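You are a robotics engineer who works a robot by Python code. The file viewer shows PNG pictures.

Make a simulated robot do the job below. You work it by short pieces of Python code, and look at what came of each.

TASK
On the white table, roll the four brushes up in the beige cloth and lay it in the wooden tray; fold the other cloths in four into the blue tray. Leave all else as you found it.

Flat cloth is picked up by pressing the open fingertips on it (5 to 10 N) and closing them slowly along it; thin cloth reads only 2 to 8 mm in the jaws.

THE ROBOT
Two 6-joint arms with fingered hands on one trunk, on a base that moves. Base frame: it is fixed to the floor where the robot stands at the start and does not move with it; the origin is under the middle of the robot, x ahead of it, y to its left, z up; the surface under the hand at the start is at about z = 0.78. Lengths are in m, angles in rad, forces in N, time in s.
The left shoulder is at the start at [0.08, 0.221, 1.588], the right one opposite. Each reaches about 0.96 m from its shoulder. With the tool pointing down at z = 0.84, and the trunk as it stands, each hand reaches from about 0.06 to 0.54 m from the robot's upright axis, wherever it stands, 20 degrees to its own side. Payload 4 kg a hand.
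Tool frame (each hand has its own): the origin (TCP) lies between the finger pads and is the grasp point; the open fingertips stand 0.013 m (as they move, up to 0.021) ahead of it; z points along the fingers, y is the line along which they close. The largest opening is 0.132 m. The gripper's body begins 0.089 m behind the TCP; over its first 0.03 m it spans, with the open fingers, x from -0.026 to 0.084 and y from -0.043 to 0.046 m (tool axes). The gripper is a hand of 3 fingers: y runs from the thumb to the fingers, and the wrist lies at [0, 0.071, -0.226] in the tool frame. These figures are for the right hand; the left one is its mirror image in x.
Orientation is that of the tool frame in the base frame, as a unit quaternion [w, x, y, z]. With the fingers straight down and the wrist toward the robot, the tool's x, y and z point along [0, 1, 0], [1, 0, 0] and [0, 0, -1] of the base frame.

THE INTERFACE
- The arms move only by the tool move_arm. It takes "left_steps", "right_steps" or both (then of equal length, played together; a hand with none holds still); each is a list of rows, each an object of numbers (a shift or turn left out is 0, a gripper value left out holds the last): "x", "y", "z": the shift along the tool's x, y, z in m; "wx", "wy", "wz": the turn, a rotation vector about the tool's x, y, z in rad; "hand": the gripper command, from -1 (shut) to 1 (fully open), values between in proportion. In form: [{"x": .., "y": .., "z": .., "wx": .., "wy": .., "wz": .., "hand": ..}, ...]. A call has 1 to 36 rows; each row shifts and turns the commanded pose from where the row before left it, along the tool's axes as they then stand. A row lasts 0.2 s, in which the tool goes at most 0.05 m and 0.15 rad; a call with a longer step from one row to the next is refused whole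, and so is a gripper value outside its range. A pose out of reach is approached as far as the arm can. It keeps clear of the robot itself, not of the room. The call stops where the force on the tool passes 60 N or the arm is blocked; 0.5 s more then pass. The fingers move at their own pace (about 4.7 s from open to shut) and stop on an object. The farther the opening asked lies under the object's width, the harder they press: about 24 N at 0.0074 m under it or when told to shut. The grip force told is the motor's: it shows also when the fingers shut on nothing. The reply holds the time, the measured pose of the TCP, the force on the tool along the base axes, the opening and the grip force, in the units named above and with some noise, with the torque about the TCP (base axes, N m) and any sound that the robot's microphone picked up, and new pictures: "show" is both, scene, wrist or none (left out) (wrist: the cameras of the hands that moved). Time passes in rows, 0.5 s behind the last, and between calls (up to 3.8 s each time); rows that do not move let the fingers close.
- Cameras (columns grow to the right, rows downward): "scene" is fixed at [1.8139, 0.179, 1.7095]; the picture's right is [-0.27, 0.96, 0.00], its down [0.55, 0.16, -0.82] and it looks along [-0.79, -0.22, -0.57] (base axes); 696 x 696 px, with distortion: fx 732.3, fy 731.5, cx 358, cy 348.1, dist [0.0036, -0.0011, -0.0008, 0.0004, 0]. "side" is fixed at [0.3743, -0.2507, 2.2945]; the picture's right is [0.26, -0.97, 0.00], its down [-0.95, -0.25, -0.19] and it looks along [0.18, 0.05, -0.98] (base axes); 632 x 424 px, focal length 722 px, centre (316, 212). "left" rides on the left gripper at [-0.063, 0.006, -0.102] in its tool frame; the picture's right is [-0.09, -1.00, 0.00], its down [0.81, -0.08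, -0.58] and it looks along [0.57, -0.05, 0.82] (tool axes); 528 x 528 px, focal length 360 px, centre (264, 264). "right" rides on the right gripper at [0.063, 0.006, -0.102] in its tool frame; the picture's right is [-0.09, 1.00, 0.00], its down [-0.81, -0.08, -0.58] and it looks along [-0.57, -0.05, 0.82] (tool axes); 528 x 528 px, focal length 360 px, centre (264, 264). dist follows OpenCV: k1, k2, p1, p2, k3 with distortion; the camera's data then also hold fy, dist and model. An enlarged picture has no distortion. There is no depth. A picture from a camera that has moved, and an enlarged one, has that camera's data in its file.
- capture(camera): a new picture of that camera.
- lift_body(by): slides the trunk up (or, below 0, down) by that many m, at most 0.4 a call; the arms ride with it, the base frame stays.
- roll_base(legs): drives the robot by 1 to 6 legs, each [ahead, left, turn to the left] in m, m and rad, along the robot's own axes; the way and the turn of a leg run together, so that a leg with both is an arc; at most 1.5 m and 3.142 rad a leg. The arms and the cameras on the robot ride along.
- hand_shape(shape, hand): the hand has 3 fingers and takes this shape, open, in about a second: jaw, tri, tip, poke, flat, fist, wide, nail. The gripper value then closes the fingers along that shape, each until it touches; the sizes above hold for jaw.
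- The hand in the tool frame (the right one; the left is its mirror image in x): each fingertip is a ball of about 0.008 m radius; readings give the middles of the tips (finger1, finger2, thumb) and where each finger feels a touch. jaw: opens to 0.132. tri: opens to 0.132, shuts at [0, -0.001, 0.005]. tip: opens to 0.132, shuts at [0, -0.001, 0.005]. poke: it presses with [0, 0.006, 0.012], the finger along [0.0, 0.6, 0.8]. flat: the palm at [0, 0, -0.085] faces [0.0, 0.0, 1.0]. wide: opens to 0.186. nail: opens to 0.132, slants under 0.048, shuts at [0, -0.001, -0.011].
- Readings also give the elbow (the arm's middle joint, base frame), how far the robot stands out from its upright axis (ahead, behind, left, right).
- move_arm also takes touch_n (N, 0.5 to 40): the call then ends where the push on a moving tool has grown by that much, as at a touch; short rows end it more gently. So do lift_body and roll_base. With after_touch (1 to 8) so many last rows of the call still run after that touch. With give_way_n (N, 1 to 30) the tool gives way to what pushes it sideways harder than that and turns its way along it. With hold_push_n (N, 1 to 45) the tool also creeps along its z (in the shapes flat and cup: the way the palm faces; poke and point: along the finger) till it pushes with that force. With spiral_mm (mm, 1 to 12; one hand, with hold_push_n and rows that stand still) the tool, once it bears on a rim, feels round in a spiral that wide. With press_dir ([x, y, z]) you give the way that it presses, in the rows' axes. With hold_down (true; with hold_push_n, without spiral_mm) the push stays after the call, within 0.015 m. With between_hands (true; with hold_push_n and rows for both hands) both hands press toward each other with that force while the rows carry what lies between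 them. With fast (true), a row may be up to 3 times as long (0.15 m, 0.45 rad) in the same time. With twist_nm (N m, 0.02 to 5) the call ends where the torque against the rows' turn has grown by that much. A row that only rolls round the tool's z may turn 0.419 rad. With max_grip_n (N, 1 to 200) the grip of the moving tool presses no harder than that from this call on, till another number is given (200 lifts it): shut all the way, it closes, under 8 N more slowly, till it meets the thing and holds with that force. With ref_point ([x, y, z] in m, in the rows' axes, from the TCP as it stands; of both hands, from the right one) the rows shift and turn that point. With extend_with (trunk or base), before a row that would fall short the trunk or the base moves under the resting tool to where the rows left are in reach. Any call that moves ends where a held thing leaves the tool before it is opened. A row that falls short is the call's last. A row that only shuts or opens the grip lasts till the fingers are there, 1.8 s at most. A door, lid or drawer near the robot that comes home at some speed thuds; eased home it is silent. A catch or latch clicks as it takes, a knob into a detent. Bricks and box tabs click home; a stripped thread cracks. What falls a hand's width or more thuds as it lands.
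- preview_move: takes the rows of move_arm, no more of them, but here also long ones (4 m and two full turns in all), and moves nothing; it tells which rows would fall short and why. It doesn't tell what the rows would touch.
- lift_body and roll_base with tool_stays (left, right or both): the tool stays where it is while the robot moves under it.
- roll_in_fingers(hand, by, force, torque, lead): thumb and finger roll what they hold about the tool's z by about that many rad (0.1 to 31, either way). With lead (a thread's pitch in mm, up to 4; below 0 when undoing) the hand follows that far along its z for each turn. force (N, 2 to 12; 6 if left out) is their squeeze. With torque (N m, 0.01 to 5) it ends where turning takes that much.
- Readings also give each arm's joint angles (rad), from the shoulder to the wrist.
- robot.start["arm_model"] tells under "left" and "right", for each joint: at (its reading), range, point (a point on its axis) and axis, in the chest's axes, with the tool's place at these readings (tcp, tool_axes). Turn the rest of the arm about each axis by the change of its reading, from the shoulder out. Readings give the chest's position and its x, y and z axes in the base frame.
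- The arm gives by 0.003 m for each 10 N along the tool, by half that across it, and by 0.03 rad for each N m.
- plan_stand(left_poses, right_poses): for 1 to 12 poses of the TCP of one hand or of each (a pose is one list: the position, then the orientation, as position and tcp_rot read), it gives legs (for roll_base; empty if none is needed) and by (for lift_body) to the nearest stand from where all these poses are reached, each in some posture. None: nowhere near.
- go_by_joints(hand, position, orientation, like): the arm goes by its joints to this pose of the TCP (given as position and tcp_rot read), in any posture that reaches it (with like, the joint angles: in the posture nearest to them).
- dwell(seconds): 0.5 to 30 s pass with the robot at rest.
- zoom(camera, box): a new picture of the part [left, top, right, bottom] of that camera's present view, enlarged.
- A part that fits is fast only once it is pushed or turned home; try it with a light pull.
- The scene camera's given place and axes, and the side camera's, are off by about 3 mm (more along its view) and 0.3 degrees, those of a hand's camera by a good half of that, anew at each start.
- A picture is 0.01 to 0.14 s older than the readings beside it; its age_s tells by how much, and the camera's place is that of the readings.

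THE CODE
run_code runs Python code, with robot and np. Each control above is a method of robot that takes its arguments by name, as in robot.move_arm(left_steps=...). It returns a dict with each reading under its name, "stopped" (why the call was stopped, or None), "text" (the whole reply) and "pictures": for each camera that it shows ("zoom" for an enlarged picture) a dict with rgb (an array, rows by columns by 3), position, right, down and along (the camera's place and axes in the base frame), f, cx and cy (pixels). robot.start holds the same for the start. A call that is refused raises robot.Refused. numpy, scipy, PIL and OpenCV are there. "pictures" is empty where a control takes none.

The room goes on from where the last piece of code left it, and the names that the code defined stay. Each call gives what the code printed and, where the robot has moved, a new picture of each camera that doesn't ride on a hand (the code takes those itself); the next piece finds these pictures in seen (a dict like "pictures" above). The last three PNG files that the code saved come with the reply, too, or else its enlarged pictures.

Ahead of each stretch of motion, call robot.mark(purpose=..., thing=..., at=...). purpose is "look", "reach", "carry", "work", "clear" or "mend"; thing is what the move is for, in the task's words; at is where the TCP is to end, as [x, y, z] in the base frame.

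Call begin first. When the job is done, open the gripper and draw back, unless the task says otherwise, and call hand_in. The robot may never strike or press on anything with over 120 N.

Request:
begin()

```text
The code runs in /workdir/runs/start0.
time_s: 0.0
left_position: [0.5119, 0.2432, 0.883]
left_tcp_rot: [0.0, 0.707, 0.707, 0.0]
left_contact_force: [0.0, 0.0, 0.0]
left_moment: [0.0, 0.0, 0.0]
left_grip_width: 0.1317
left_gripper_force: 0.0
left_shape: jaw
left_fingertips: [[-0.0119, 0.0737, 0.0049], [0.0126, 0.0741, 0.005], [-0.0002, -0.0758, 0.0045]]
left_joint angles: [0.044, 0.433, 0.0, 0.787, -0.031, -1.916, -0.044]
left_elbow: [0.272, 0.229, 1.263]
right_position: [0.4589, -0.1755, 0.8835]
right_tcp_rot: [0.0, 0.707, 0.707, 0.0]
right_contact_force: [0.0, 0.0, 0.0]
right_moment: [0.0, 0.0, 0.0]
right_grip_width: 0.1317
right_gripper_force: 0.0
right_shape: jaw
right_fingertips: [[0.0121, 0.0741, 0.0048], [-0.0116, 0.0739, 0.005], [0.0006, -0.0756, 0.0037]]
right_joint angles: [-0.101, 0.244, 0.0, 1.075, 0.072, -2.011, 0.108]
right_elbow: [0.207, -0.208, 1.233]
trunk travel left (down, up): [-0.84, 0.0]
robot x, y, heading: [0.0004, -0.0022, -0.001]
stands out: [0.64, 0.29, 0.3, 0.3]
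chest position: [0.0042, 0.0003, 1.5874]
chest axes: [[1.0, 0.0, -0.0027], [0.0, 1.0, -0.0002], [0.0027, 0.0002, 1.0]]
at 0 s; pictures: scene, side
```

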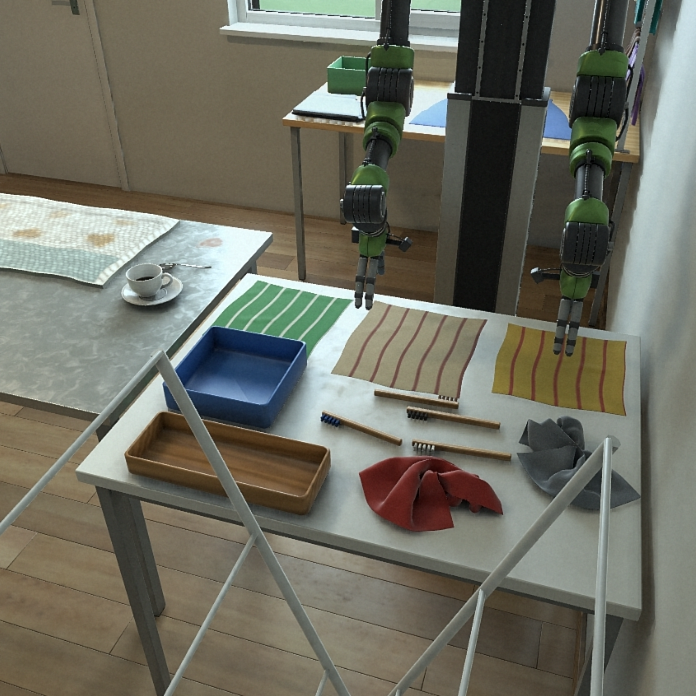

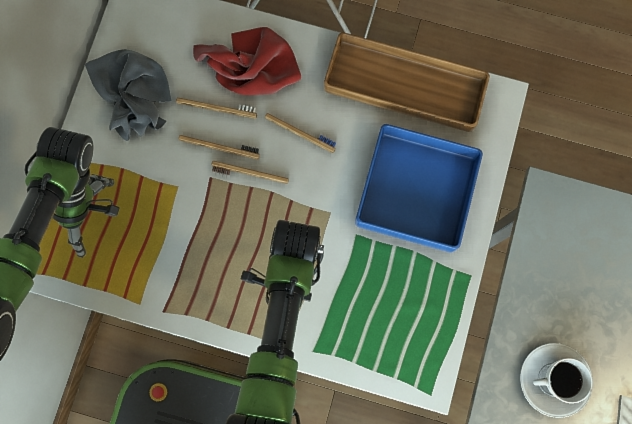

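```python
print(robot.start.keys())
print(robot.start['text'] if 'text' in robot.start else '')
print(robot.start['arm_model'])
for k,v in robot.start['pictures'].items():
    print(k,{a:b for a,b in v.items() if a!='rgb'})
r1=robot.zoom(camera='side',box=[60,0,330,190])
r2=robot.zoom(camera='scene',box=[340,380,660,560])
r3=robot.zoom(camera='side',box=[130,130,500,424])
```

```text
dict_keys(['stopped', 'text', 'time_s', 'left_position', 'left_tcp_rot', 'left_contact_force', 'left_moment', 'left_grip_width', 'left_gripper_force', 'left_shape', 'left_fingertips', 'left_joint angles', 'left_elbow', 'right_position', 'right_tcp_rot', 'right_contact_force', 'right_moment', 'right_grip_width', 'right_gripper_force', 'right_shape', 'right_fingertips', 'right_joint angles', 'right_elbow', 'trunk travel left (down, up)', 'robot x, y, heading', 'stands out', 'chest position', 'chest axes', 'pictures', 'arm_model'])
time_s: 0.0
left_position: [0.5119, 0.2432, 0.883]
left_tcp_rot: [0.0, 0.707, 0.707, 0.0]
left_contact_force: [0.0, 0.0, 0.0]
left_moment: [0.0, 0.0, 0.0]
left_grip_width: 0.1317
left_gripper_force: 0.0
left_shape: jaw
left_fingertips: [[-0.0119, 0.0737, 0.0049], [0.0126, 0.0741, 0.005], [-0.0002, -0.0758, 0.0045]]
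left_joint angles: [0.044, 0.433, 0.0, 0.787, -0.031, -1.916, -0.044]
left_elbow: [0.272, 0.229, 1.263]
right_position: [0.4589, -0.1755, 0.8835]
right_tcp_rot: [0.0, 0.707, 0.707, 0.0]
right_contact_force: [0.0, 0.0, 0.0]
right_moment: [0.0, 0.0, 0.0]
right_grip_width: 0.1317
right_gripper_force: 0.0
right_shape: jaw
right_fingertips: [[0.0121, 0.0741, 0.0048], [-0.0116, 0.0739, 0.005], [0.0006, -0.0756, 0.0037]]
right_joint angles: [-0.101, 0.244, 0.0, 1.075, 0.072, -2.011, 0.108]
right_elbow: [0.207, -0.208, 1.233]
trunk travel left (down, up): [-0.84, 0.0]
robot x, y, heading: [0.0004, -0.0022, -0.001]
stands out: [0.64, 0.29, 0.3, 0.3]
chest position: [0.0042, 0.0003, 1.5874]
chest axes: [[1.0, 0.0, -0.0027], [0.0, 1.0, -0.0002], [0.0027, 0.0002, 1.0]]
{'left': {'at': [0.04416, 0.43371, 0.0, 0.78732, -0.03054, -1.91655, -0.04381], 'range': [[-1.8675, 1.8675], [-1.15192, 2.16421], [0.0, 0.0], [0.03491, 2.56563], [-2.86234, 2.86234], [-2.00713, 2.00713], [-3.00197, 3.00197]], 'point': [[0.0755, 0.2206, 0.104], [0.0758, 0.2206, 0.0004], [0.1233, 0.2227, -0.1016], [0.2684, 0.2291, -0.3234], [0.3584, 0.2331, -0.3964], [0.5768, 0.2427, -0.4755], [0.5321, 0.2428, -0.5293]], 'axis': [[-0.0027, -0.0002, 1.0], [0.0441, -0.999, 0.0], [0.0, 0.0, 0.0], [0.0441, -0.999, 0.0], [-0.9395, -0.0415, 0.3402], [0.0337, -0.999, -0.0288], [0.6393, -0.0006, 0.769]], 'slides': [False, False, False, False, False, False, False], 'tcp': [0.5072, 0.2429, -0.7014], 'tool_axes': [[0.0, 1.0, 0.0008], [1.0, 0.0, 0.0046], [0.0046, 0.0008, -1.0]]}, 'right': {'at': [-0.10088, 0.24382, 0.0, 1.0746, 0.07138, -2.01097, 0.10804], 'range': [[-1.8675, 1.8675], [-1.15192, 2.16421], [0.0, 0.0], [0.03491, 2.56563], [-2.86234, 2.86234], [-2.00713, 2.00713], [-3.00197, 3.00197]], 'point': [[0.0755, -0.2211, 0.1039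], [0.0758, -0.2211, 0.0003], [0.1031, -0.2183, -0.1088], [0.2034, -0.2082, -0.3541], [0.2996, -0.1985, -0.4179], [0.5238, -0.1758, -0.4754], [0.4791, -0.1758, -0.5292]], 'axis': [[0.0027, 0.0002, -1.0], [0.1007, -0.9949, 0.0001], [0.0, 0.0, 0.0], [0.1007, -0.9949, 0.0001], [0.9641, 0.0975, -0.2471], [0.0829, -0.9942, -0.069], [-0.6391, 0.0001, -0.7691]], 'slides': [False, False, False, False, False, False, False], 'tcp': [0.4542, -0.1758, -0.7013], 'tool_axes': [[0.0, 1.0, 0.0001], [1.0, 0.0, 0.0048], [0.0048, 0.0001, -1.0]]}}
scene {'position': array([1.8139, 0.179 , 1.7095]), 'right': array([-0.2739,  0.9618,  0.    ]), 'down': array([ 0.5523,  0.1573, -0.8186]), 'along': array([-0.7873, -0.2242, -0.5743]), 'f': 732.3, 'cx': 358.0, 'cy': 348.1, 'fy': 731.5, 'dist': array([ 0.0036, -0.0011, -0.0008,  0.0004,  0.    ]), 'model': 'radial', 'age_s': 0.115}
right {'position': array([ 0.4659, -0.1132,  0.986 ]), 'right': array([ 0.9955, -0.0947, -0.0019]), 'down': array([-0.0764, -0.814 ,  0.5758]), 'along': array([-0.056 , -0.573 , -0.8176]), 'f': 359.7, 'cx': 264.0, 'cy': 264.0, 'age_s': 0.098}
left {'position': array([0.5178, 0.1797, 0.9861]), 'right': array([-0.9959, -0.0909,  0.0017]), 'down': array([-0.0734,  0.8145,  0.5754]), 'along': array([-0.0536,  0.573 , -0.8178]), 'f': 359.7, 'cx': 264.0, 'cy': 264.0, 'age_s': 0.125}
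side {'position': array([ 0.3743, -0.2507,  2.2945]), 'right': array([ 0.2579, -0.9662,  0.    ]), 'down': array([-0.9485, -0.2532, -0.1904]), 'along': array([ 0.184 ,  0.0491, -0.9817]), 'f': 721.5, 'cx': 316.0, 'cy': 212.0, 'age_s': 0.11}
at 0 s; pictures: 002_zoom.png, 003_zoom.png, 004_zoom.png
```

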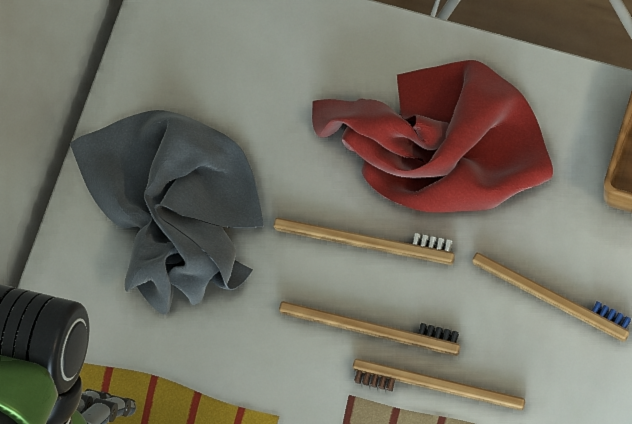

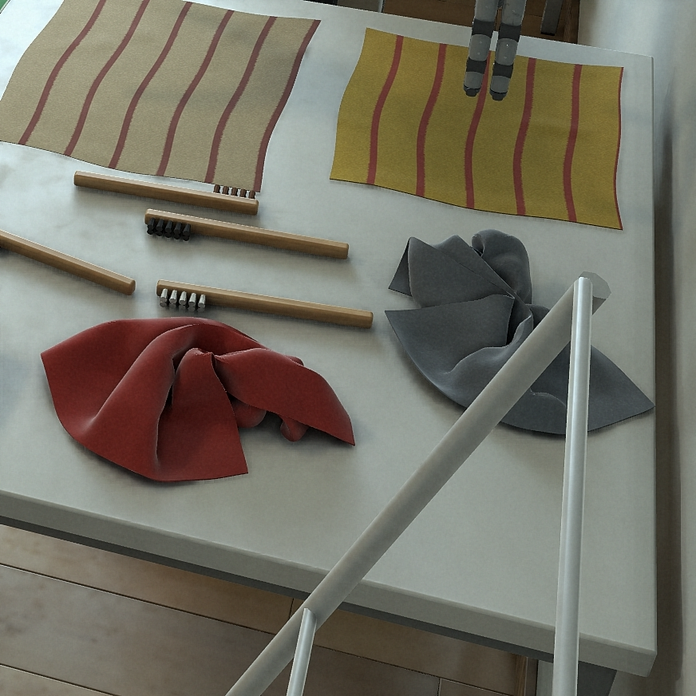

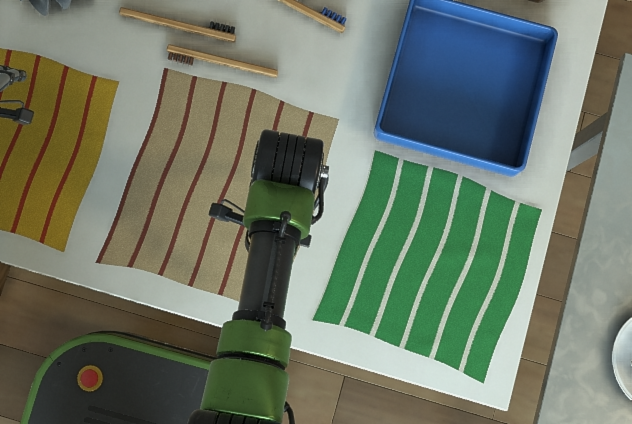

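```python
import cv2, numpy as np
from PIL import Image
from scipy.spatial.transform import Rotation as Rot
np.set_printoptions(precision=4,suppress=True,linewidth=160)
def proj(p,P):
    P=np.asarray(P,float); d=P-np.asarray(p['position'])
    x=d@np.asarray(p['right']); y=d@np.asarray(p['down']); z=d@np.asarray(p['along'])
    x=x/z;y=y/z
    if 'dist' in p and p.get('dist') is not None:
        k1,k2,p1,p2,k3=p['dist']; r2=x*x+y*y
        s=1+k1*r2+k2*r2*r2+k3*r2**3
        x,y=x*s+2*p1*x*y+p2*(r2+2*x*x), y*s+p1*(r2+2*y*y)+2*p2*x*y
    return np.stack([p['f']*x+p['cx'],p.get('fy',p['f'])*y+p['cy']],-1)
def ray(p,u,v):
    x=(u-p['cx'])/p['f'];y=(v-p['cy'])/p.get('fy',p['f'])
    if 'dist' in p and p.get('dist') is not None:
        K=np.eye(3); xy=cv2.undistortPoints(np.array([[[x,y]]],float),K,np.array(p['dist'],float))[0,0]; x,y=xy
    d=x*np.asarray(p['right'])+y*np.asarray(p['down'])+np.asarray(p['along'])
    return np.asarray(p['position']),d/np.linalg.norm(d)
def onz(p,u,v,z=0.78):
    o,d=ray(p,u,v); return o+d*(z-o[2])/d[2]
def tri(*obs):
    A=np.zeros((3,3));b=np.zeros(3);R=[]
    for p,u,v in obs:
        o,d=ray(p,u,v);M=np.eye(3)-np.outer(d,d);A+=M;b+=M@o;R.append((o,M))
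    X=np.linalg.solve(A,b)
    return X,[float(np.linalg.norm(M@(X-o))) for o,M in R]
def top(p,x0,x1,y0,y1,z=0.78,res=0.001,name=None,grid=0.05,gain=1.0):
    # picture: up = +x, left = +y
    xs=np.arange(x1,x0,-res);ys=np.arange(y1,y0,-res)
    X,Y=np.meshgrid(xs,ys,indexing='ij');P=np.stack([X,Y,np.full_like(X,z)],-1)
    uv=proj(p,P).astype(np.float32)
    im=cv2.remap(p['rgb'],uv[...,0]-0.5,uv[...,1]-0.5,cv2.INTER_CUBIC)
    im=np.clip(im.astype(float)*gain,0,255).astype(np.uint8)
    if grid:
        ov=im.copy()
        for gx in np.arange(np.ceil(x0/grid)*grid,x1,grid):
            r=int(round((x1-gx)/res));cv2.line(ov,(0,r),(im.shape[1],r),(255,255,255),1)
        for gy in np.arange(np.ceil(y0/grid)*grid,y1,grid):
            c=int(round((y1-gy)/res));cv2.line(ov,(c,0),(c,im.shape[0]),(255,255,255),1)
        im=cv2.addWeighted(ov,0.3,im,0.7,0)
        for gx in np.arange(np.ceil(x0/grid)*grid,x1,grid):
            r=int(round((x1-gx)/res));cv2.putText(im,f'{gx:.2f}',(2,r-2),0,0.4,(0,255,255),1)
        for gy in np.arange(np.ceil(y0/grid)*grid,y1,grid):
            c=int(round((y1-gy)/res));cv2.putText(im,f'{gy:.2f}',(c+2,11),0,0.4,(0,255,255),1)
    if name: Image.fromarray(im).save(name)
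    return im
S=robot.start['pictures']
top(S['side'],0.2,1.05,-0.65,0.55,name='t_side.png',gain=1.3)
top(S['scene'],0.2,1.05,-0.65,0.55,name='t_scene.png',gain=1.3)
Image.fromarray(np.hstack([S['left']['rgb'],S['right']['rgb']])).save('hands.png')
```

```text
at 0 s; pictures: t_side.png, t_scene.png, hands.png
```

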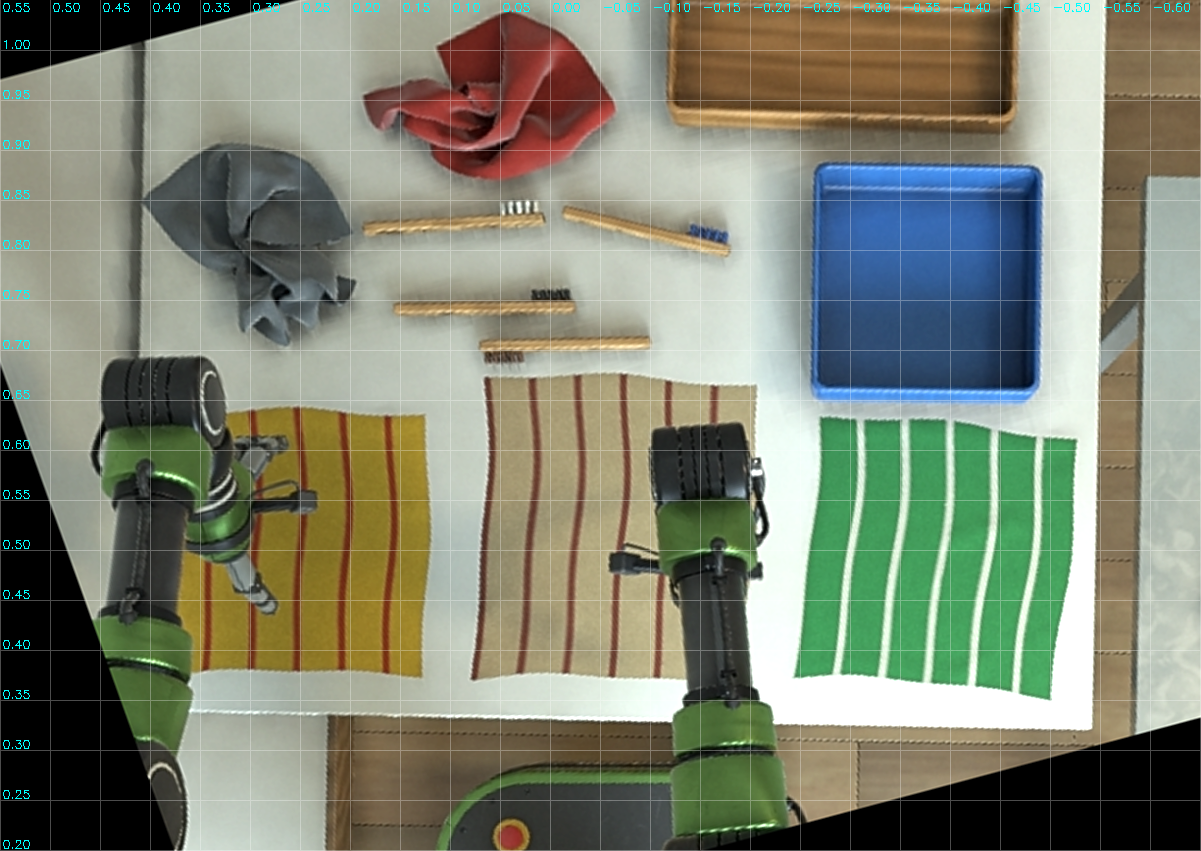

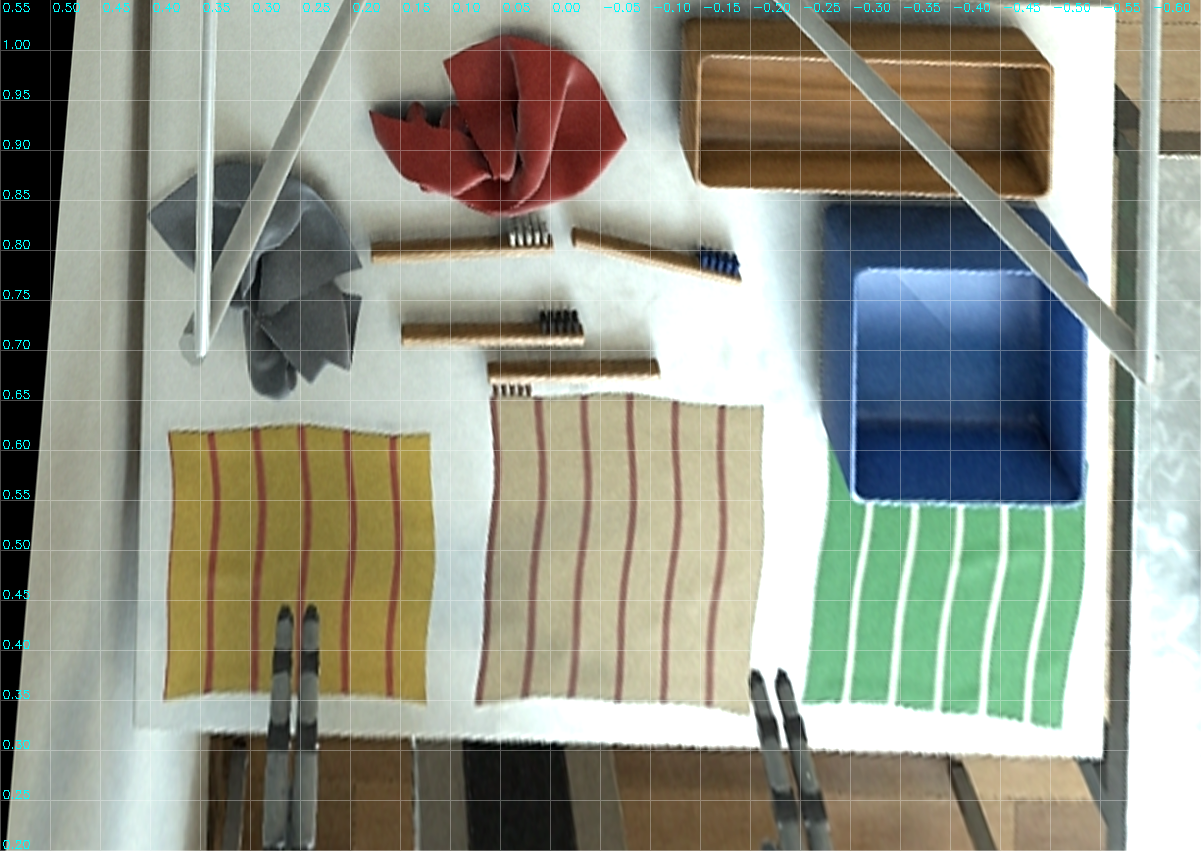

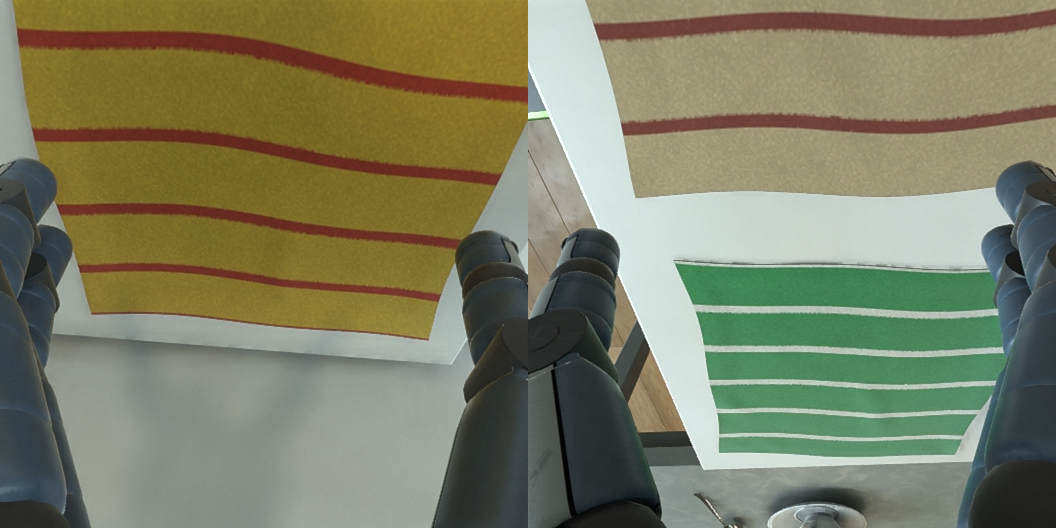

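```python
sc,sd,L0,R0=S['scene'],S['side'],S['left'],S['right']
def crop(p,box,s=4,name=None,gain=1.2,step=10):
    l,t,r,b=box
    im=cv2.resize(p['rgb'][t:b,l:r],None,fx=s,fy=s,interpolation=cv2.INTER_CUBIC)
    im=np.clip(im*gain,0,255).astype(np.uint8)
    if step:
      for u in range((l//step+1)*step,r,step):
        cv2.line(im,(int((u-l)*s),0),(int((u-l)*s),6),(0,255,255),1)
        if u%(2*step)==0: cv2.putText(im,str(u),(int((u-l)*s)-10,18),0,0.35,(0,255,255),1)
      for v in range((t//step+1)*step,b,step):
        cv2.line(im,(0,int((v-t)*s)),(6,int((v-t)*s)),(0,255,255),1)
        if v%(2*step)==0: cv2.putText(im,str(v),(8,int((v-t)*s)+4),0,0.35,(0,255,255),1)
    if name: Image.fromarray(im).save(name)
    return im
def unt(p,c,r,x1=1.05,y1=0.55,res=0.001,z=0.78):
    return proj(p,[x1-r*res,y1-c*res,z])
pairs={'beige near-left':((472,680),(475,704)),'beige far-right':((756,385),(763,406)),'yellow near-right':((422,677),(426,703)),'yellow far-right':((425,415),(430,434)),'green near-left':((795,676),(803,702)),'green near-right':((1050,699),(1061,728)),'table near right':((1091,729),(1103,758)),'beige far left':((485,377),(490,396))}
for k,(a,b) in pairs.items():
    print(k,tri((sd,*unt(sd,*a)),(sc,*unt(sc,*b))))
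print('green nl hand',tri((sd,*unt(sd,795,676)),(R0,675-528,261)))
print('green nr hand',tri((sd,*unt(sd,1050,699)),(R0,719-528,452)))
print('beige nr',tri((sc,*unt(sc,748,714)),(R0,636-528,198)))
print('yel nl',tri((sc,*unt(sc,164,699)),(L0,429,339)))
print('yel fl',tri((sc,*unt(sc,169,431)),(L0,91,314)))
```

```text
beige near-left (array([0.3699, 0.0758, 0.7948]), [0.0009834863298033723, 0.0009834863298033272])
beige far-right (array([ 0.6623, -0.2066,  0.7946]), [0.00020985377092244852, 0.00020985377092237842])
yellow near-right (array([0.373 , 0.1245, 0.7962]), [0.0005455791022896221, 0.0005455791022896238])
yellow far-right (array([0.6329, 0.1213, 0.7932]), [0.00043379834972501164, 0.0004337983497249374])
green near-left (array([ 0.3741, -0.2452,  0.7965]), [0.0001151833197647103, 0.00011518331976470001])
green near-right (array([ 0.3514, -0.4972,  0.7983]), [0.00020383675406748718, 0.0002038367540675862])
table near right (array([ 0.3219, -0.5381,  0.7982]), [0.0005519227453579376, 0.0005519227453578082])
beige far left (array([0.6705, 0.062 , 0.7933]), [0.00025812395825533367, 0.0002581239582553702])
green nl hand (array([ 0.3736, -0.2447,  0.7848]), [0.0006198329300131259, 0.000619832930013161])
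green nr hand (array([ 0.3498, -0.4992,  0.7828]), [0.001323108139716265, 0.001323108139716184])
beige nr (array([ 0.3717, -0.1891,  0.8025]), [0.0002191371002351358, 0.00021913710023521553])
yel nl (array([0.365 , 0.3833, 0.7865]), [0.002227486080143394, 0.0022274860801433077])
yel fl (array([0.6297, 0.3783, 0.7871]), [0.0014400203134820853, 0.0014400203134820558])
at 0 s; pictures: none, as the robot has not moved
```

```python
AM=robot.start['arm_model']
def fk_chest(h,q,full=False):
    m=AM[h];R=np.eye(3);t=np.zeros(3);pts=[];axs=[]
    for i in range(7):
        a=np.array(m['axis'][i],float);p=np.array(m['point'][i],float)
        pts.append(R@p+t);axs.append(R@a)
        if np.linalg.norm(a)<0.5: continue
        Ri=Rot.from_rotvec(a/np.linalg.norm(a)*(q[i]-m['at'][i])).as_matrix()
        t=R@(p-Ri@p)+t;R=R@Ri
    T=np.array(m['tool_axes']).T
    u,_,vt=np.linalg.svd(T);T=u@vt
    P=R@np.array(m['tcp'])+t
    return (P,R@T,np.array(pts),np.array(axs)) if full else (P,R@T)
IDX=[0,1,3,4,5,6]
def ik(h,P,Rt,q0,chest,it=60):
    m=AM[h];lo=np.array(m['range'])[:,0];hi=np.array(m['range'])[:,1]
    q=np.array(q0,float);Pc=np.array(P)-chest
    for k in range(it):
        p,R,pts,axs=fk_chest(h,q,True)
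        e=np.r_[Pc-p,0.3*Rot.from_matrix(Rt@R.T).as_rotvec()]
        if np.linalg.norm(e)<2e-4:break
        J=np.array([np.r_[np.cross(axs[i],p-pts[i]),0.3*axs[i]] for i in IDX]).T
        dq=J.T@np.linalg.solve(J@J.T+1e-4*np.eye(6),e)
        dq*=min(1,0.4/np.abs(dq).max())
        q[IDX]+=dq;q=np.clip(q,lo,hi)
    return q,np.linalg.norm(e)
R0d=np.array([[0,1,0],[1,0,0],[0,0,-1]],float).T
def ori(yaw=0,tilt=None):
    R=Rot.from_euler('z',yaw,degrees=True).as_matrix()@R0d
    if tilt is not None: R=Rot.from_rotvec(np.radians(tilt)).as_matrix()@R
    return R
qR=np.array(robot.start['right_joint angles']);qL=np.array(robot.start['left_joint angles'])
for dz in [0,-0.1,-0.2,-0.3]:
  print('trunk',dz)
  chest=np.array([0.004,0,1.587+dz])
  for yaw in [-180,-135,-90,-45,0,45,90,135,180]:
    q=qR.copy()
    for y_ in np.linspace(0,yaw,10): q,e=ik('right',[0.4,-0.15,0.79],ori(y_),q,chest)
    s='';q1=q.copy();ok=[]
    for x in np.arange(0.4,0.95,0.02):
        q,e=ik('right',[x,-0.15,0.79],ori(yaw),q,chest)
        if e<1e-3: ok.append(x)
    q=q1
    for x in np.arange(0.4,0.05,-0.02):
        q,e=ik('right',[x,-0.15,0.79],ori(yaw),q,chest)
        if e<1e-3: ok.append(x)
    print('  yaw',yaw,(round(min(ok),2),round(max(ok),2)) if ok else None,q1.round(2))
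z1=robot.zoom(camera='side',box=[185,15,315,105])
z2=robot.zoom(camera='side',box=[70,45,210,150])
z3=robot.zoom(camera='scene',box=[350,430,510,550])
```

```text
trunk 0
  yaw -180 None [-0.3  -0.14  0.    1.27 -0.41 -0.49  3.  ]
  yaw -135 (np.float64(0.06), np.float64(0.56)) [-0.08 -0.14  0.    1.21  0.75 -0.66  1.92]
  yaw -90 (np.float64(0.06), np.float64(0.52)) [-0.   -0.    0.    1.07  0.76 -1.2   1.24]
  yaw -45 (np.float64(0.06), np.float64(0.46)) [-0.06  0.15  0.    0.88  0.5  -1.55  0.7 ]
  yaw 0 (np.float64(0.06), np.float64(0.44)) [-0.18  0.25  0.    0.74  0.12 -1.68  0.15]
  yaw 45 (np.float64(0.06), np.float64(0.44)) [-0.32  0.22  0.    0.78 -0.29 -1.65 -0.39]
  yaw 90 (np.float64(0.06), np.float64(0.48)) [-0.42  0.09  0.    0.97 -0.64 -1.42 -0.93]
  yaw 135 (np.float64(0.1), np.float64(0.54)) [-0.42 -0.07  0.    1.15 -0.81 -0.97 -1.49]
  yaw 180 (np.float64(0.14), np.float64(0.58)) [-0.28 -0.17  0.    1.24 -0.43 -0.43 -2.53]
trunk -0.1
  yaw -180 None [-0.28 -0.27  0.    1.68 -0.26 -0.75  3.  ]
  yaw -135 (np.float64(0.16), np.float64(0.66)) [-0.08 -0.26  0.    1.64  0.56 -0.9   2.19]
  yaw -90 (np.float64(0.06), np.float64(0.62)) [-0.   -0.13  0.    1.53  0.71 -1.44  1.46]
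  yaw -45 (np.float64(0.06), np.float64(0.56)) [-0.06  0.    0.    1.39  0.52 -1.86  0.87]
  yaw 0 (np.float64(0.06), np.float64(0.54)) [-0.18  0.08  0.    1.3   0.13 -2.01  0.2 ]
  yaw 45 (np.float64(0.06), np.float64(0.56)) [-0.32  0.06  0.    1.33 -0.33 -2.01 -0.51]
  yaw 90 (np.float64(0.06), np.float64(0.6)) [-0.42 -0.05  0.    1.45 -0.63 -1.7  -1.14]
  yaw 135 (np.float64(0.1), np.float64(0.66)) [-0.42 -0.19  0.    1.59 -0.7  -1.21 -1.74]
  yaw 180 (np.float64(0.14), np.float64(0.68)) [-0.28 -0.29  0.    1.67 -0.27 -0.72 -2.72]
trunk -0.2
  yaw -180 None [-0.28 -0.31  0.    2.   -0.21 -1.02  3.  ]
  yaw -135 (np.float64(0.16), np.float64(0.74)) [-0.08 -0.3   0.    1.97  0.47 -1.15  2.36]
  yaw -90 (np.float64(0.06), np.float64(0.68)) [-0.   -0.17  0.    1.86  0.7  -1.66  1.65]
  yaw -45 (np.float64(0.06), np.float64(0.64)) [-0.05 -0.03  0.    1.73  0.6  -2.01  1.05]
  yaw 0 (np.float64(0.06), np.float64(0.62)) [-0.17  0.04  0.    1.7   0.17 -2.01  0.26]
  yaw 45 (np.float64(0.6), np.float64(0.62)) [-0.33  0.02  0.    1.7  -0.4  -2.01 -0.64]
  yaw 90 (np.float64(0.3), np.float64(0.68)) [-0.42 -0.09  0.    1.78 -0.68 -1.93 -1.32]
  yaw 135 (np.float64(0.14), np.float64(0.72)) [-0.42 -0.23  0.    1.92 -0.65 -1.43 -1.93]
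  yaw 180 (np.float64(0.14), np.float64(0.76)) [-0.28 -0.33  0.    2.   -0.21 -1.   -2.81]
trunk -0.3
  yaw -180 None [-0.28 -0.27  0.    2.26 -0.18 -1.32  3.  ]
  yaw -135 (np.float64(0.2), np.float64(0.78)) [-0.08 -0.26  0.    2.23  0.44 -1.43  2.49]
  yaw -90 (np.float64(0.14), np.float64(0.74)) [-0.   -0.12  0.    2.11  0.74 -1.89  1.85]
  yaw -45 (np.float64(0.1), np.float64(0.68)) [-0.03  0.02  0.    1.99  0.75 -2.01  1.28]
  yaw 0 None [-0.1   0.11  0.    2.14  0.34 -2.01  0.41]
  yaw 45 (np.float64(0.68), np.float64(0.68)) [-0.39  0.09  0.    2.02 -0.61 -2.01 -0.87]
  yaw 90 (np.float64(0.56), np.float64(0.72)) [-0.42 -0.04  0.    2.03 -0.78 -2.01 -1.55]
  yaw 135 (np.float64(0.18), np.float64(0.78)) [-0.42 -0.19  0.    2.17 -0.65 -1.67 -2.11]
  yaw 180 (np.float64(0.14), np.float64(0.8)) [-0.28 -0.29  0.    2.26 -0.18 -1.3  -2.88]
at 0 s; pictures: 005_zoom.png, 006_zoom.png, 007_zoom.png
```

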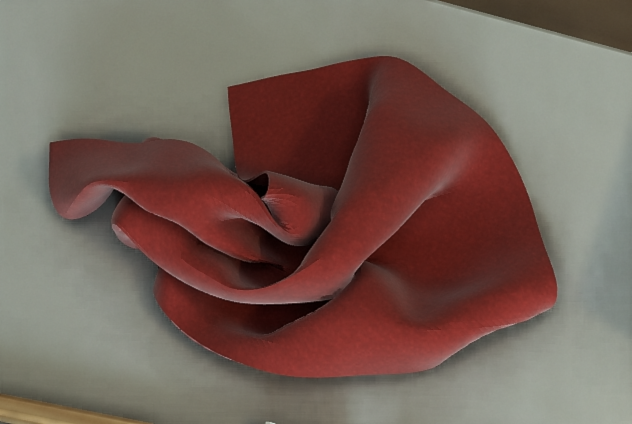

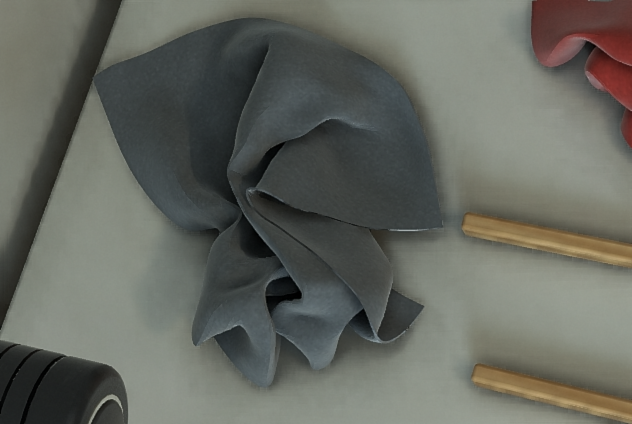

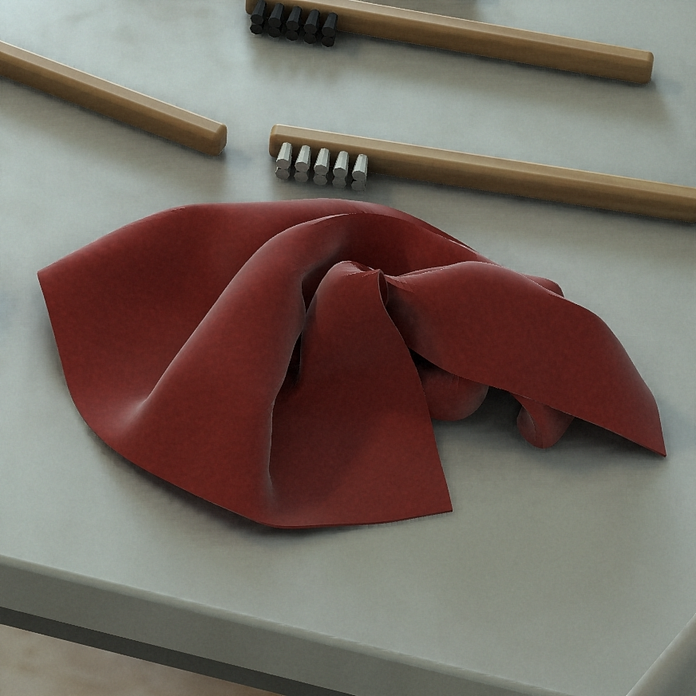

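```python
za=robot.zoom(camera='scene',box=[380,60,660,340])
zb=robot.zoom(camera='scene',box=[310,360,530,490])
zc=robot.zoom(camera='side',box=[165,85,345,195])
ZB=zb['pictures']['zoom'];ZC=zc['pictures']['zoom'];ZA=za['pictures']['zoom']
for p in (ZA,ZB,ZC): print({a:b for a,b in p.items() if a!='rgb'},p['rgb'].shape)
```

```text
{'position': array([1.8139, 0.179 , 1.7095]), 'right': array([-0.2739,  0.9618,  0.    ]), 'down': array([ 0.5523,  0.1573, -0.8186]), 'along': array([-0.7873, -0.2242, -0.5743]), 'f': 1820.5, 'cx': -54.4, 'cy': 715.8, 'age_s': 0.115} (696, 696, 3)
{'position': array([1.8139, 0.179 , 1.7095]), 'right': array([-0.2739,  0.9618,  0.    ]), 'down': array([ 0.5523,  0.1573, -0.8186]), 'along': array([-0.7873, -0.2242, -0.5743]), 'f': 2316.8, 'cx': 151.8, 'cy': 104.3, 'age_s': 0.115} (696, 696, 3)
{'position': array([ 0.3743, -0.2507,  2.2945]), 'right': array([ 0.2579, -0.9662,  0.    ]), 'down': array([-0.9485, -0.2532, -0.1904]), 'along': array([ 0.184 ,  0.0491, -0.9817]), 'f': 2533.4, 'cx': 530.2, 'cy': 464.8, 'age_s': 0.11} (424, 632, 3)
at 0 s; pictures: 008_zoom.png, 009_zoom.png, 010_zoom.png
```

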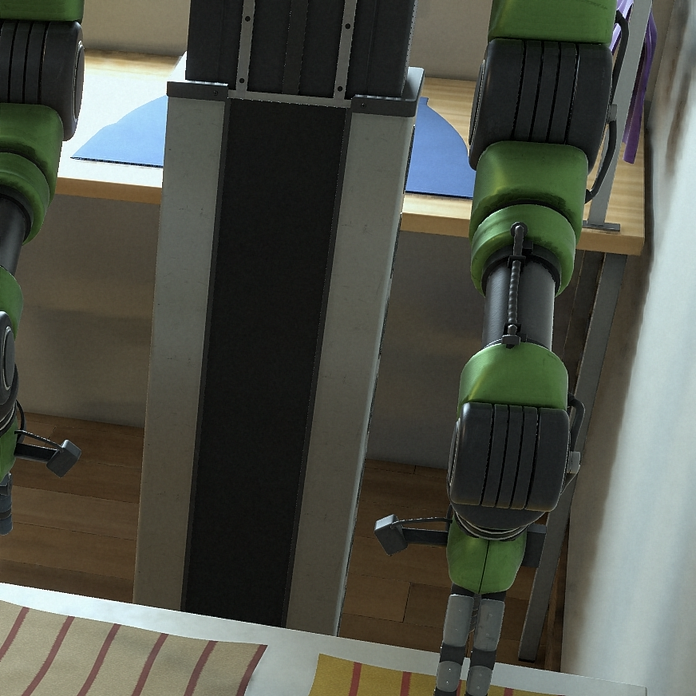

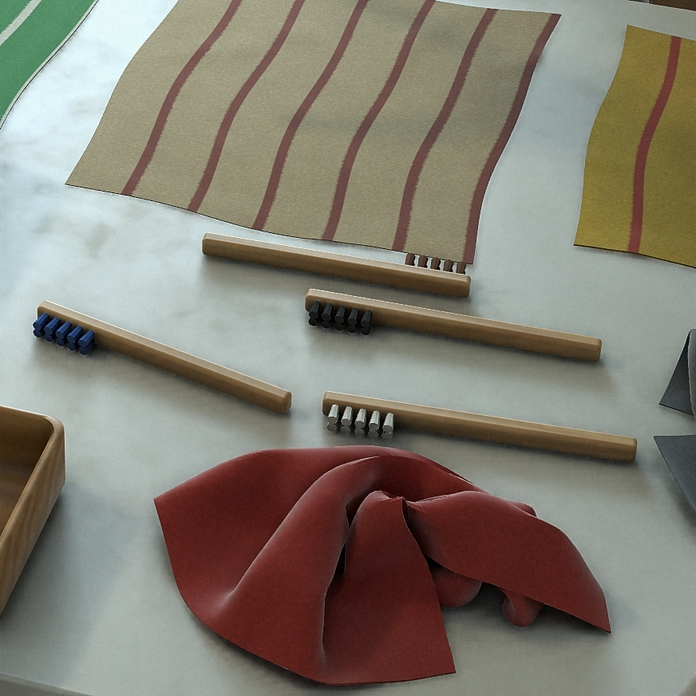

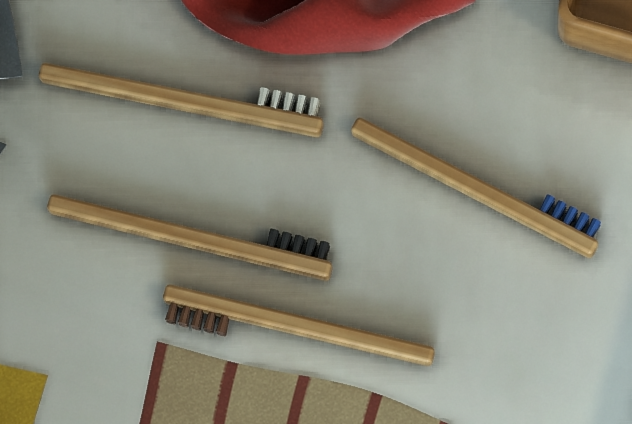

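```python
# column front: midpoints of the dark band, symmetric about y=0
def ony(p,u,v,y):
    o,d=ray(p,u,v);return o+d*(y-o[1])/d[1]
def onx(p,u,v,x):
    o,d=ray(p,u,v);return o+d*(x-o[0])/d[0]
for (a,b) in [((229,99),(351,109)),((181,610),(288,627)),((167,97),(414,116))]:
    for x in (-0.15,-0.1,-0.05,0,0.05):
        A=onx(ZA,*a,x);B=onx(ZA,*b,x);print(x,A,B,((A+B)/2)[1].round(4))
    print()
ends={'white':(((42,73),(635,443)),((322,127),(324,396))),
'black':(((49,204),(601,344)),((331,271),(306,294))),
'brown':(((165,293),(470,279)),((434,356),(204,238))),
'blue':(((354,125),(290,397)),((596,250),(40,304)))}
for k,v in ends.items():
    print(k,[tri((ZC,*a),(ZB,*b)) for a,b in v])
    print('   ',[onz(ZC,*a,0.80) for a,b in v])
print('beige corners',tri((ZC,158,341),(ZB,474,264)))
```

```text
-0.15 [-0.15   -0.0677  1.1361] [-0.15    0.0602  1.1361] -0.0038
-0.1 [-0.1    -0.0614  1.1507] [-0.1     0.0632  1.1507] 0.0009
-0.05 [-0.05   -0.0552  1.1653] [-0.05    0.0662  1.1653] 0.0055
0 [-0.     -0.0489  1.1799] [0.     0.0693 1.1799] 0.0102
0.05 [ 0.05   -0.0426  1.1945] [0.05   0.0723 1.1945] 0.0149

-0.15 [-0.15   -0.0714  0.4994] [-0.15    0.0634  0.4973] -0.004
-0.1 [-0.1    -0.065   0.5302] [-0.1     0.0663  0.5282] 0.0007
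-0.05 [-0.05   -0.0586  0.561 ] [-0.05    0.0693  0.559 ] 0.0053
0 [ 0.     -0.0522  0.5918] [0.     0.0722 0.5899] 0.01
0.05 [ 0.05   -0.0459  0.6226] [0.05   0.0751 0.6208] 0.0146

-0.15 [-0.15   -0.134   1.1329] [-0.15    0.1251  1.1342] -0.0045
-0.1 [-0.1    -0.126   1.1476] [-0.1     0.1264  1.1488] 0.0002
-0.05 [-0.05   -0.118   1.1623] [-0.05    0.1278  1.1635] 0.0049
0 [ 0.     -0.1101  1.1769] [0.     0.1292 1.1781] 0.0095
0.05 [ 0.05   -0.1021  1.1916] [0.05   0.1305 1.1928] 0.0142

white [(array([0.8148, 0.1788, 0.8019]), [0.0006503422254395019, 0.0006503422254395815]), (array([0.8257, 0.0017, 0.8028]), [0.0006778260116789909, 0.0006778260116790104])]
    [array([0.8153, 0.18  , 0.8   ]), array([0.8264, 0.0029, 0.8   ])]
black [(array([0.7353, 0.15  , 0.8022]), [0.0005463184329012603, 0.0005463184329013406]), (array([ 0.7389, -0.0286,  0.8029]), [0.0006790714058683814, 0.0006790714058683427])]
    [array([0.7357, 0.1511, 0.8   ]), array([ 0.7394, -0.0275,  0.8   ])]
brown [(array([0.6991, 0.0651, 0.8044]), [0.0003341380938837915, 0.00033413809388370966]), (array([ 0.7036, -0.1028,  0.8034]), [0.00019415453983398173, 0.00019415453983396614])]
    [array([0.7   , 0.0664, 0.8   ]), array([ 0.7043, -0.1023,  0.8   ])]
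blue [(array([ 0.832 , -0.0169,  0.8029]), [0.0006702055178961362, 0.0006702055178961741]), (array([ 0.7932, -0.1813,  0.8036]), [0.0008360520797705622, 0.0008360520797704957])]
    [array([ 0.8327, -0.0158,  0.8   ]), array([ 0.7939, -0.1803,  0.8   ])]
beige corners (array([0.6712, 0.0633, 0.7941]), [0.0001448546646153844, 0.00014485466461539338])
at 0 s; pictures: none, as the robot has not moved
```

```python
def feas(h,P,Rt,chest,q0):
    q,e=ik(h,P,Rt,q0,chest,it=40)
    return e<1e-3,q
import time
t0=time.time()
for dz in [-0.05,-0.1,-0.15,-0.2]:
    chest=np.array([0.004,0,1.587+dz]);print('trunk',dz,' min forward tilt; cols x rel', np.arange(0.1,0.81,0.05).round(2))
    for y in (0.1,-0.05,-0.25):
      for z in (0.795,0.87):
        row=[]
        for x in np.arange(0.1,0.81,0.05):
            r='--'
            for t in (0,5,10,15,20,30,40,50):
                q0=qR.copy();q0[0]=-np.arctan2(y+0.22,x-0.02)
                ok,q=feas('right',[x,y,z],ori(0,[0,-t,0]),chest,q0)
                if ok:r=f'{t:2d}';break
            row.append(r)
        print('  y',f'{y:5.2f}','z',f'{z:.3f}',' '.join(row))
print(time.time()-t0)
print(ori(0,[0,-30,0])[:,2])
```

```text
trunk -0.05  min forward tilt; cols x rel [0.1  0.15 0.2  0.25 0.3  0.35 0.4  0.45 0.5  0.55 0.6  0.65 0.7  0.75 0.8 ]
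  y  0.10 z 0.795  0  0  0  0  0  0  5 15 30 50 -- -- -- -- --
  y  0.10 z 0.870  0  0  0  0  0  0  0  0  5 15 30 50 -- -- --
  y -0.05 z 0.795  0  0  0  0  0  0  0  0  5 15 30 50 -- -- --
  y -0.05 z 0.870  0  0  0  5 10 10 10 10  0  0 10 30 40 -- --
  y -0.25 z 0.795  0  0  0  0  0  0  0  0  0 10 20 40 -- -- --
  y -0.25 z 0.870  0  5  5 10 10 15 15 15 10  0  5 20 30 50 --
trunk -0.1  min forward tilt; cols x rel [0.1  0.15 0.2  0.25 0.3  0.35 0.4  0.45 0.5  0.55 0.6  0.65 0.7  0.75 0.8 ]
  y  0.10 z 0.795  0  0  0  0  0  0  0  0 10 30 40 -- -- -- --
  y  0.10 z 0.870  0  0  0  5  5 10 10  0  0 10 20 40 50 -- --
  y -0.05 z 0.795  0  0  0  0  5  5  5  0  0  5 15 30 50 -- --
  y -0.05 z 0.870  0  0 10 15 15 20 20 20 20 10  5 15 30 50 --
  y -0.25 z 0.795  0  0  5  5 10 10 10  5  0  0 10 30 40 -- --
  y -0.25 z 0.870  5 10 15 15 20 20 30 30 20 20  0 10 20 40 --
trunk -0.15  min forward tilt; cols x rel [0.1  0.15 0.2  0.25 0.3  0.35 0.4  0.45 0.5  0.55 0.6  0.65 0.7  0.75 0.8 ]
  y  0.10 z 0.795  0  0  0  0  0  0  0  0  0 10 30 40 -- -- --
  y  0.10 z 0.870  0  0 10 15 20 20 20 20 15  0 10 30 40 -- --
  y -0.05 z 0.795  0  0  5 10 10 15 15 15 10  0 10 20 40 50 --
  y -0.05 z 0.870  0 10 15 20 30 30 30 30 30 30 20 10 20 40 50
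  y -0.25 z 0.795  0  5 10 15 15 20 20 20 15 10  5 15 30 40 --
  y -0.25 z 0.870 10 15 20 30 30 30 30 30 30 30 30  5 15 30 40
trunk -0.2  min forward tilt; cols x rel [0.1  0.15 0.2  0.25 0.3  0.35 0.4  0.45 0.5  0.55 0.6  0.65 0.7  0.75 0.8 ]
  y  0.10 z 0.795  0  0  5 10 15 15 15 15  0  5 15 30 50 -- --
  y  0.10 z 0.870  5 20 30 30 40 40 40 40 30 30  5 15 30 50 --
  y -0.05 z 0.795  0  5 10 15 20 30 30 30 30 20  0 10 30 40 --
  y -0.05 z 0.870 10 20 30 30 40 40 40 40 40 40 30 30 15 30 40
  y -0.25 z 0.795  5 10 15 20 30 30 30 30 30 30 20  5 20 30 50
  y -0.25 z 0.870 15 20 30 30 30 40 40 40 40 40 40 30 10 20 40
15.063642263412476
[ 0.5    0.    -0.866]
at 0 s; pictures: none, as the robot has not moved
```

```python
zd=robot.zoom(camera='side',box=[300,0,540,160]);ZD=zd['pictures']['zoom']
# X frame of the rack: both top corners at equal height h
for h in (1.0,1.1,1.2,1.3):
    A=onz(sc,163,355,h);B=onz(sc,612,440,h);A2=onz(sc,0,530,h);B2=onz(sc,600,690,h)
    n=np.cross(B-A,[0,0,1]);n/=np.linalg.norm(n)
    def onp(u,v):
        o,d=ray(sc,u,v);return o+d*((A-o)@n)/(d@n)
    A1=onp(343,690);B1=onp(395,690)
    print(h,A,B,'bar dirs',A2-A,B2-B)
    for P,Q in ((A,A1),(B,B1)):
        print('    ',[ (round(z,1),proj(sd,P+(Q-P)*(z-P[2])/(Q[2]-P[2])).round(0).tolist()) for z in (0.7,0.5,0.3,0.1)])
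print('far edge',onz(sd,230,2,0.79),onz(sd,528,84,0.79),onz(sc,641,612,0.79),onz(sc,77,472,0.79))
print('wood rim',[tri((sd,*a),(sc,*b)) for a,b in [((340,33),(308,499)),((490,73),(124,455)),((477,126),(159,411)),((326,86),(331,448))]])
print('blue rim',[tri((sd,*a),(sc,*b)) for a,b in [((381,124),(270,403)),((483,150),(162,383)),((459,250),(211,325)),((355,223),(308,341))]])
```

```text
1.0 [ 0.9495 -0.4047  1.    ] [0.9623 0.3141 1.    ] bar dirs [ 0.3939 -0.0139  0.    ] [ 0.3922 -0.0114  0.    ]
     [(0.7, [400.0, 112.0]), (0.5, [365.0, 130.0]), (0.3, [337.0, 144.0]), (0.1, [313.0, 156.0])]
     [(0.7, [194.0, 56.0]), (0.5, [233.0, 94.0]), (0.3, [266.0, 125.0]), (0.1, [293.0, 151.0])]
1.1 [ 1.0714 -0.3224  1.1   ] [1.0823 0.2951 1.1   ] bar dirs [ 0.3383 -0.0119  0.    ] [ 0.3369 -0.0098  0.    ]
     [(0.7, [364.0, 52.0]), (0.5, [333.0, 76.0]), (0.3, [308.0, 95.0]), (0.1, [288.0, 111.0])]
     [(0.7, [231.0, 16.0]), (0.5, [266.0, 58.0]), (0.3, [295.0, 92.0]), (0.1, [319.0, 120.0])]
1.2 [ 1.1932 -0.2401  1.2   ] [1.2023 0.276  1.2   ] bar dirs [ 0.2828 -0.01    0.    ] [ 0.2817 -0.0082  0.    ]
     [(0.7, [329.0, -7.0]), (0.5, [302.0, 23.0]), (0.3, [281.0, 47.0]), (0.1, [263.0, 67.0])]
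     [(0.7, [267.0, -23.0]), (0.5, [299.0, 22.0]), (0.3, [324.0, 59.0]), (0.1, [346.0, 90.0])]
1.3 [ 1.315  -0.1579  1.3   ] [1.3224 0.257  1.3   ] bar dirs [ 0.2273 -0.008   0.    ] [ 0.2264 -0.0066  0.    ]
     [(0.7, [295.0, -63.0]), (0.5, [272.0, -28.0]), (0.3, [254.0, 1.0]), (0.1, [238.0, 24.0])]
     [(0.7, [303.0, -61.0]), (0.5, [330.0, -13.0]), (0.3, [353.0, 27.0]), (0.1, [372.0, 60.0])]
far edge [1.0716 0.1358 0.79  ] [ 1.0537 -0.5521  0.79  ] [1.0803 0.3946 0.79  ] [ 1.055  -0.5517  0.79  ]
wood rim [(array([ 1.0429, -0.1252,  0.8338]), [0.0008779701303453761, 0.000877970130345421]), (array([ 1.036 , -0.4596,  0.8373]), [0.0005380329059684601, 0.0005380329059682878]), (array([ 0.9136, -0.4587,  0.8371]), [0.000927447230217609, 0.0009274472302174708]), (array([ 0.9181, -0.1264,  0.8333]), [0.0012494095613284355, 0.0012494095613284192])]
blue rim [(array([ 0.8584, -0.261 ,  0.8573]), [0.0003341472527511141, 0.000334147252751174]), (array([ 0.8587, -0.4788,  0.8575]), [0.0007280702248352878, 0.0007280702248353466]), (array([ 0.6439, -0.4783,  0.8536]), [0.0014450800892168386, 0.0014450800892167116]), (array([ 0.6431, -0.2613,  0.8528]), [0.0004384135608972099, 0.0004384135608970325])]
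at 0 s; pictures: 011_zoom.png
```

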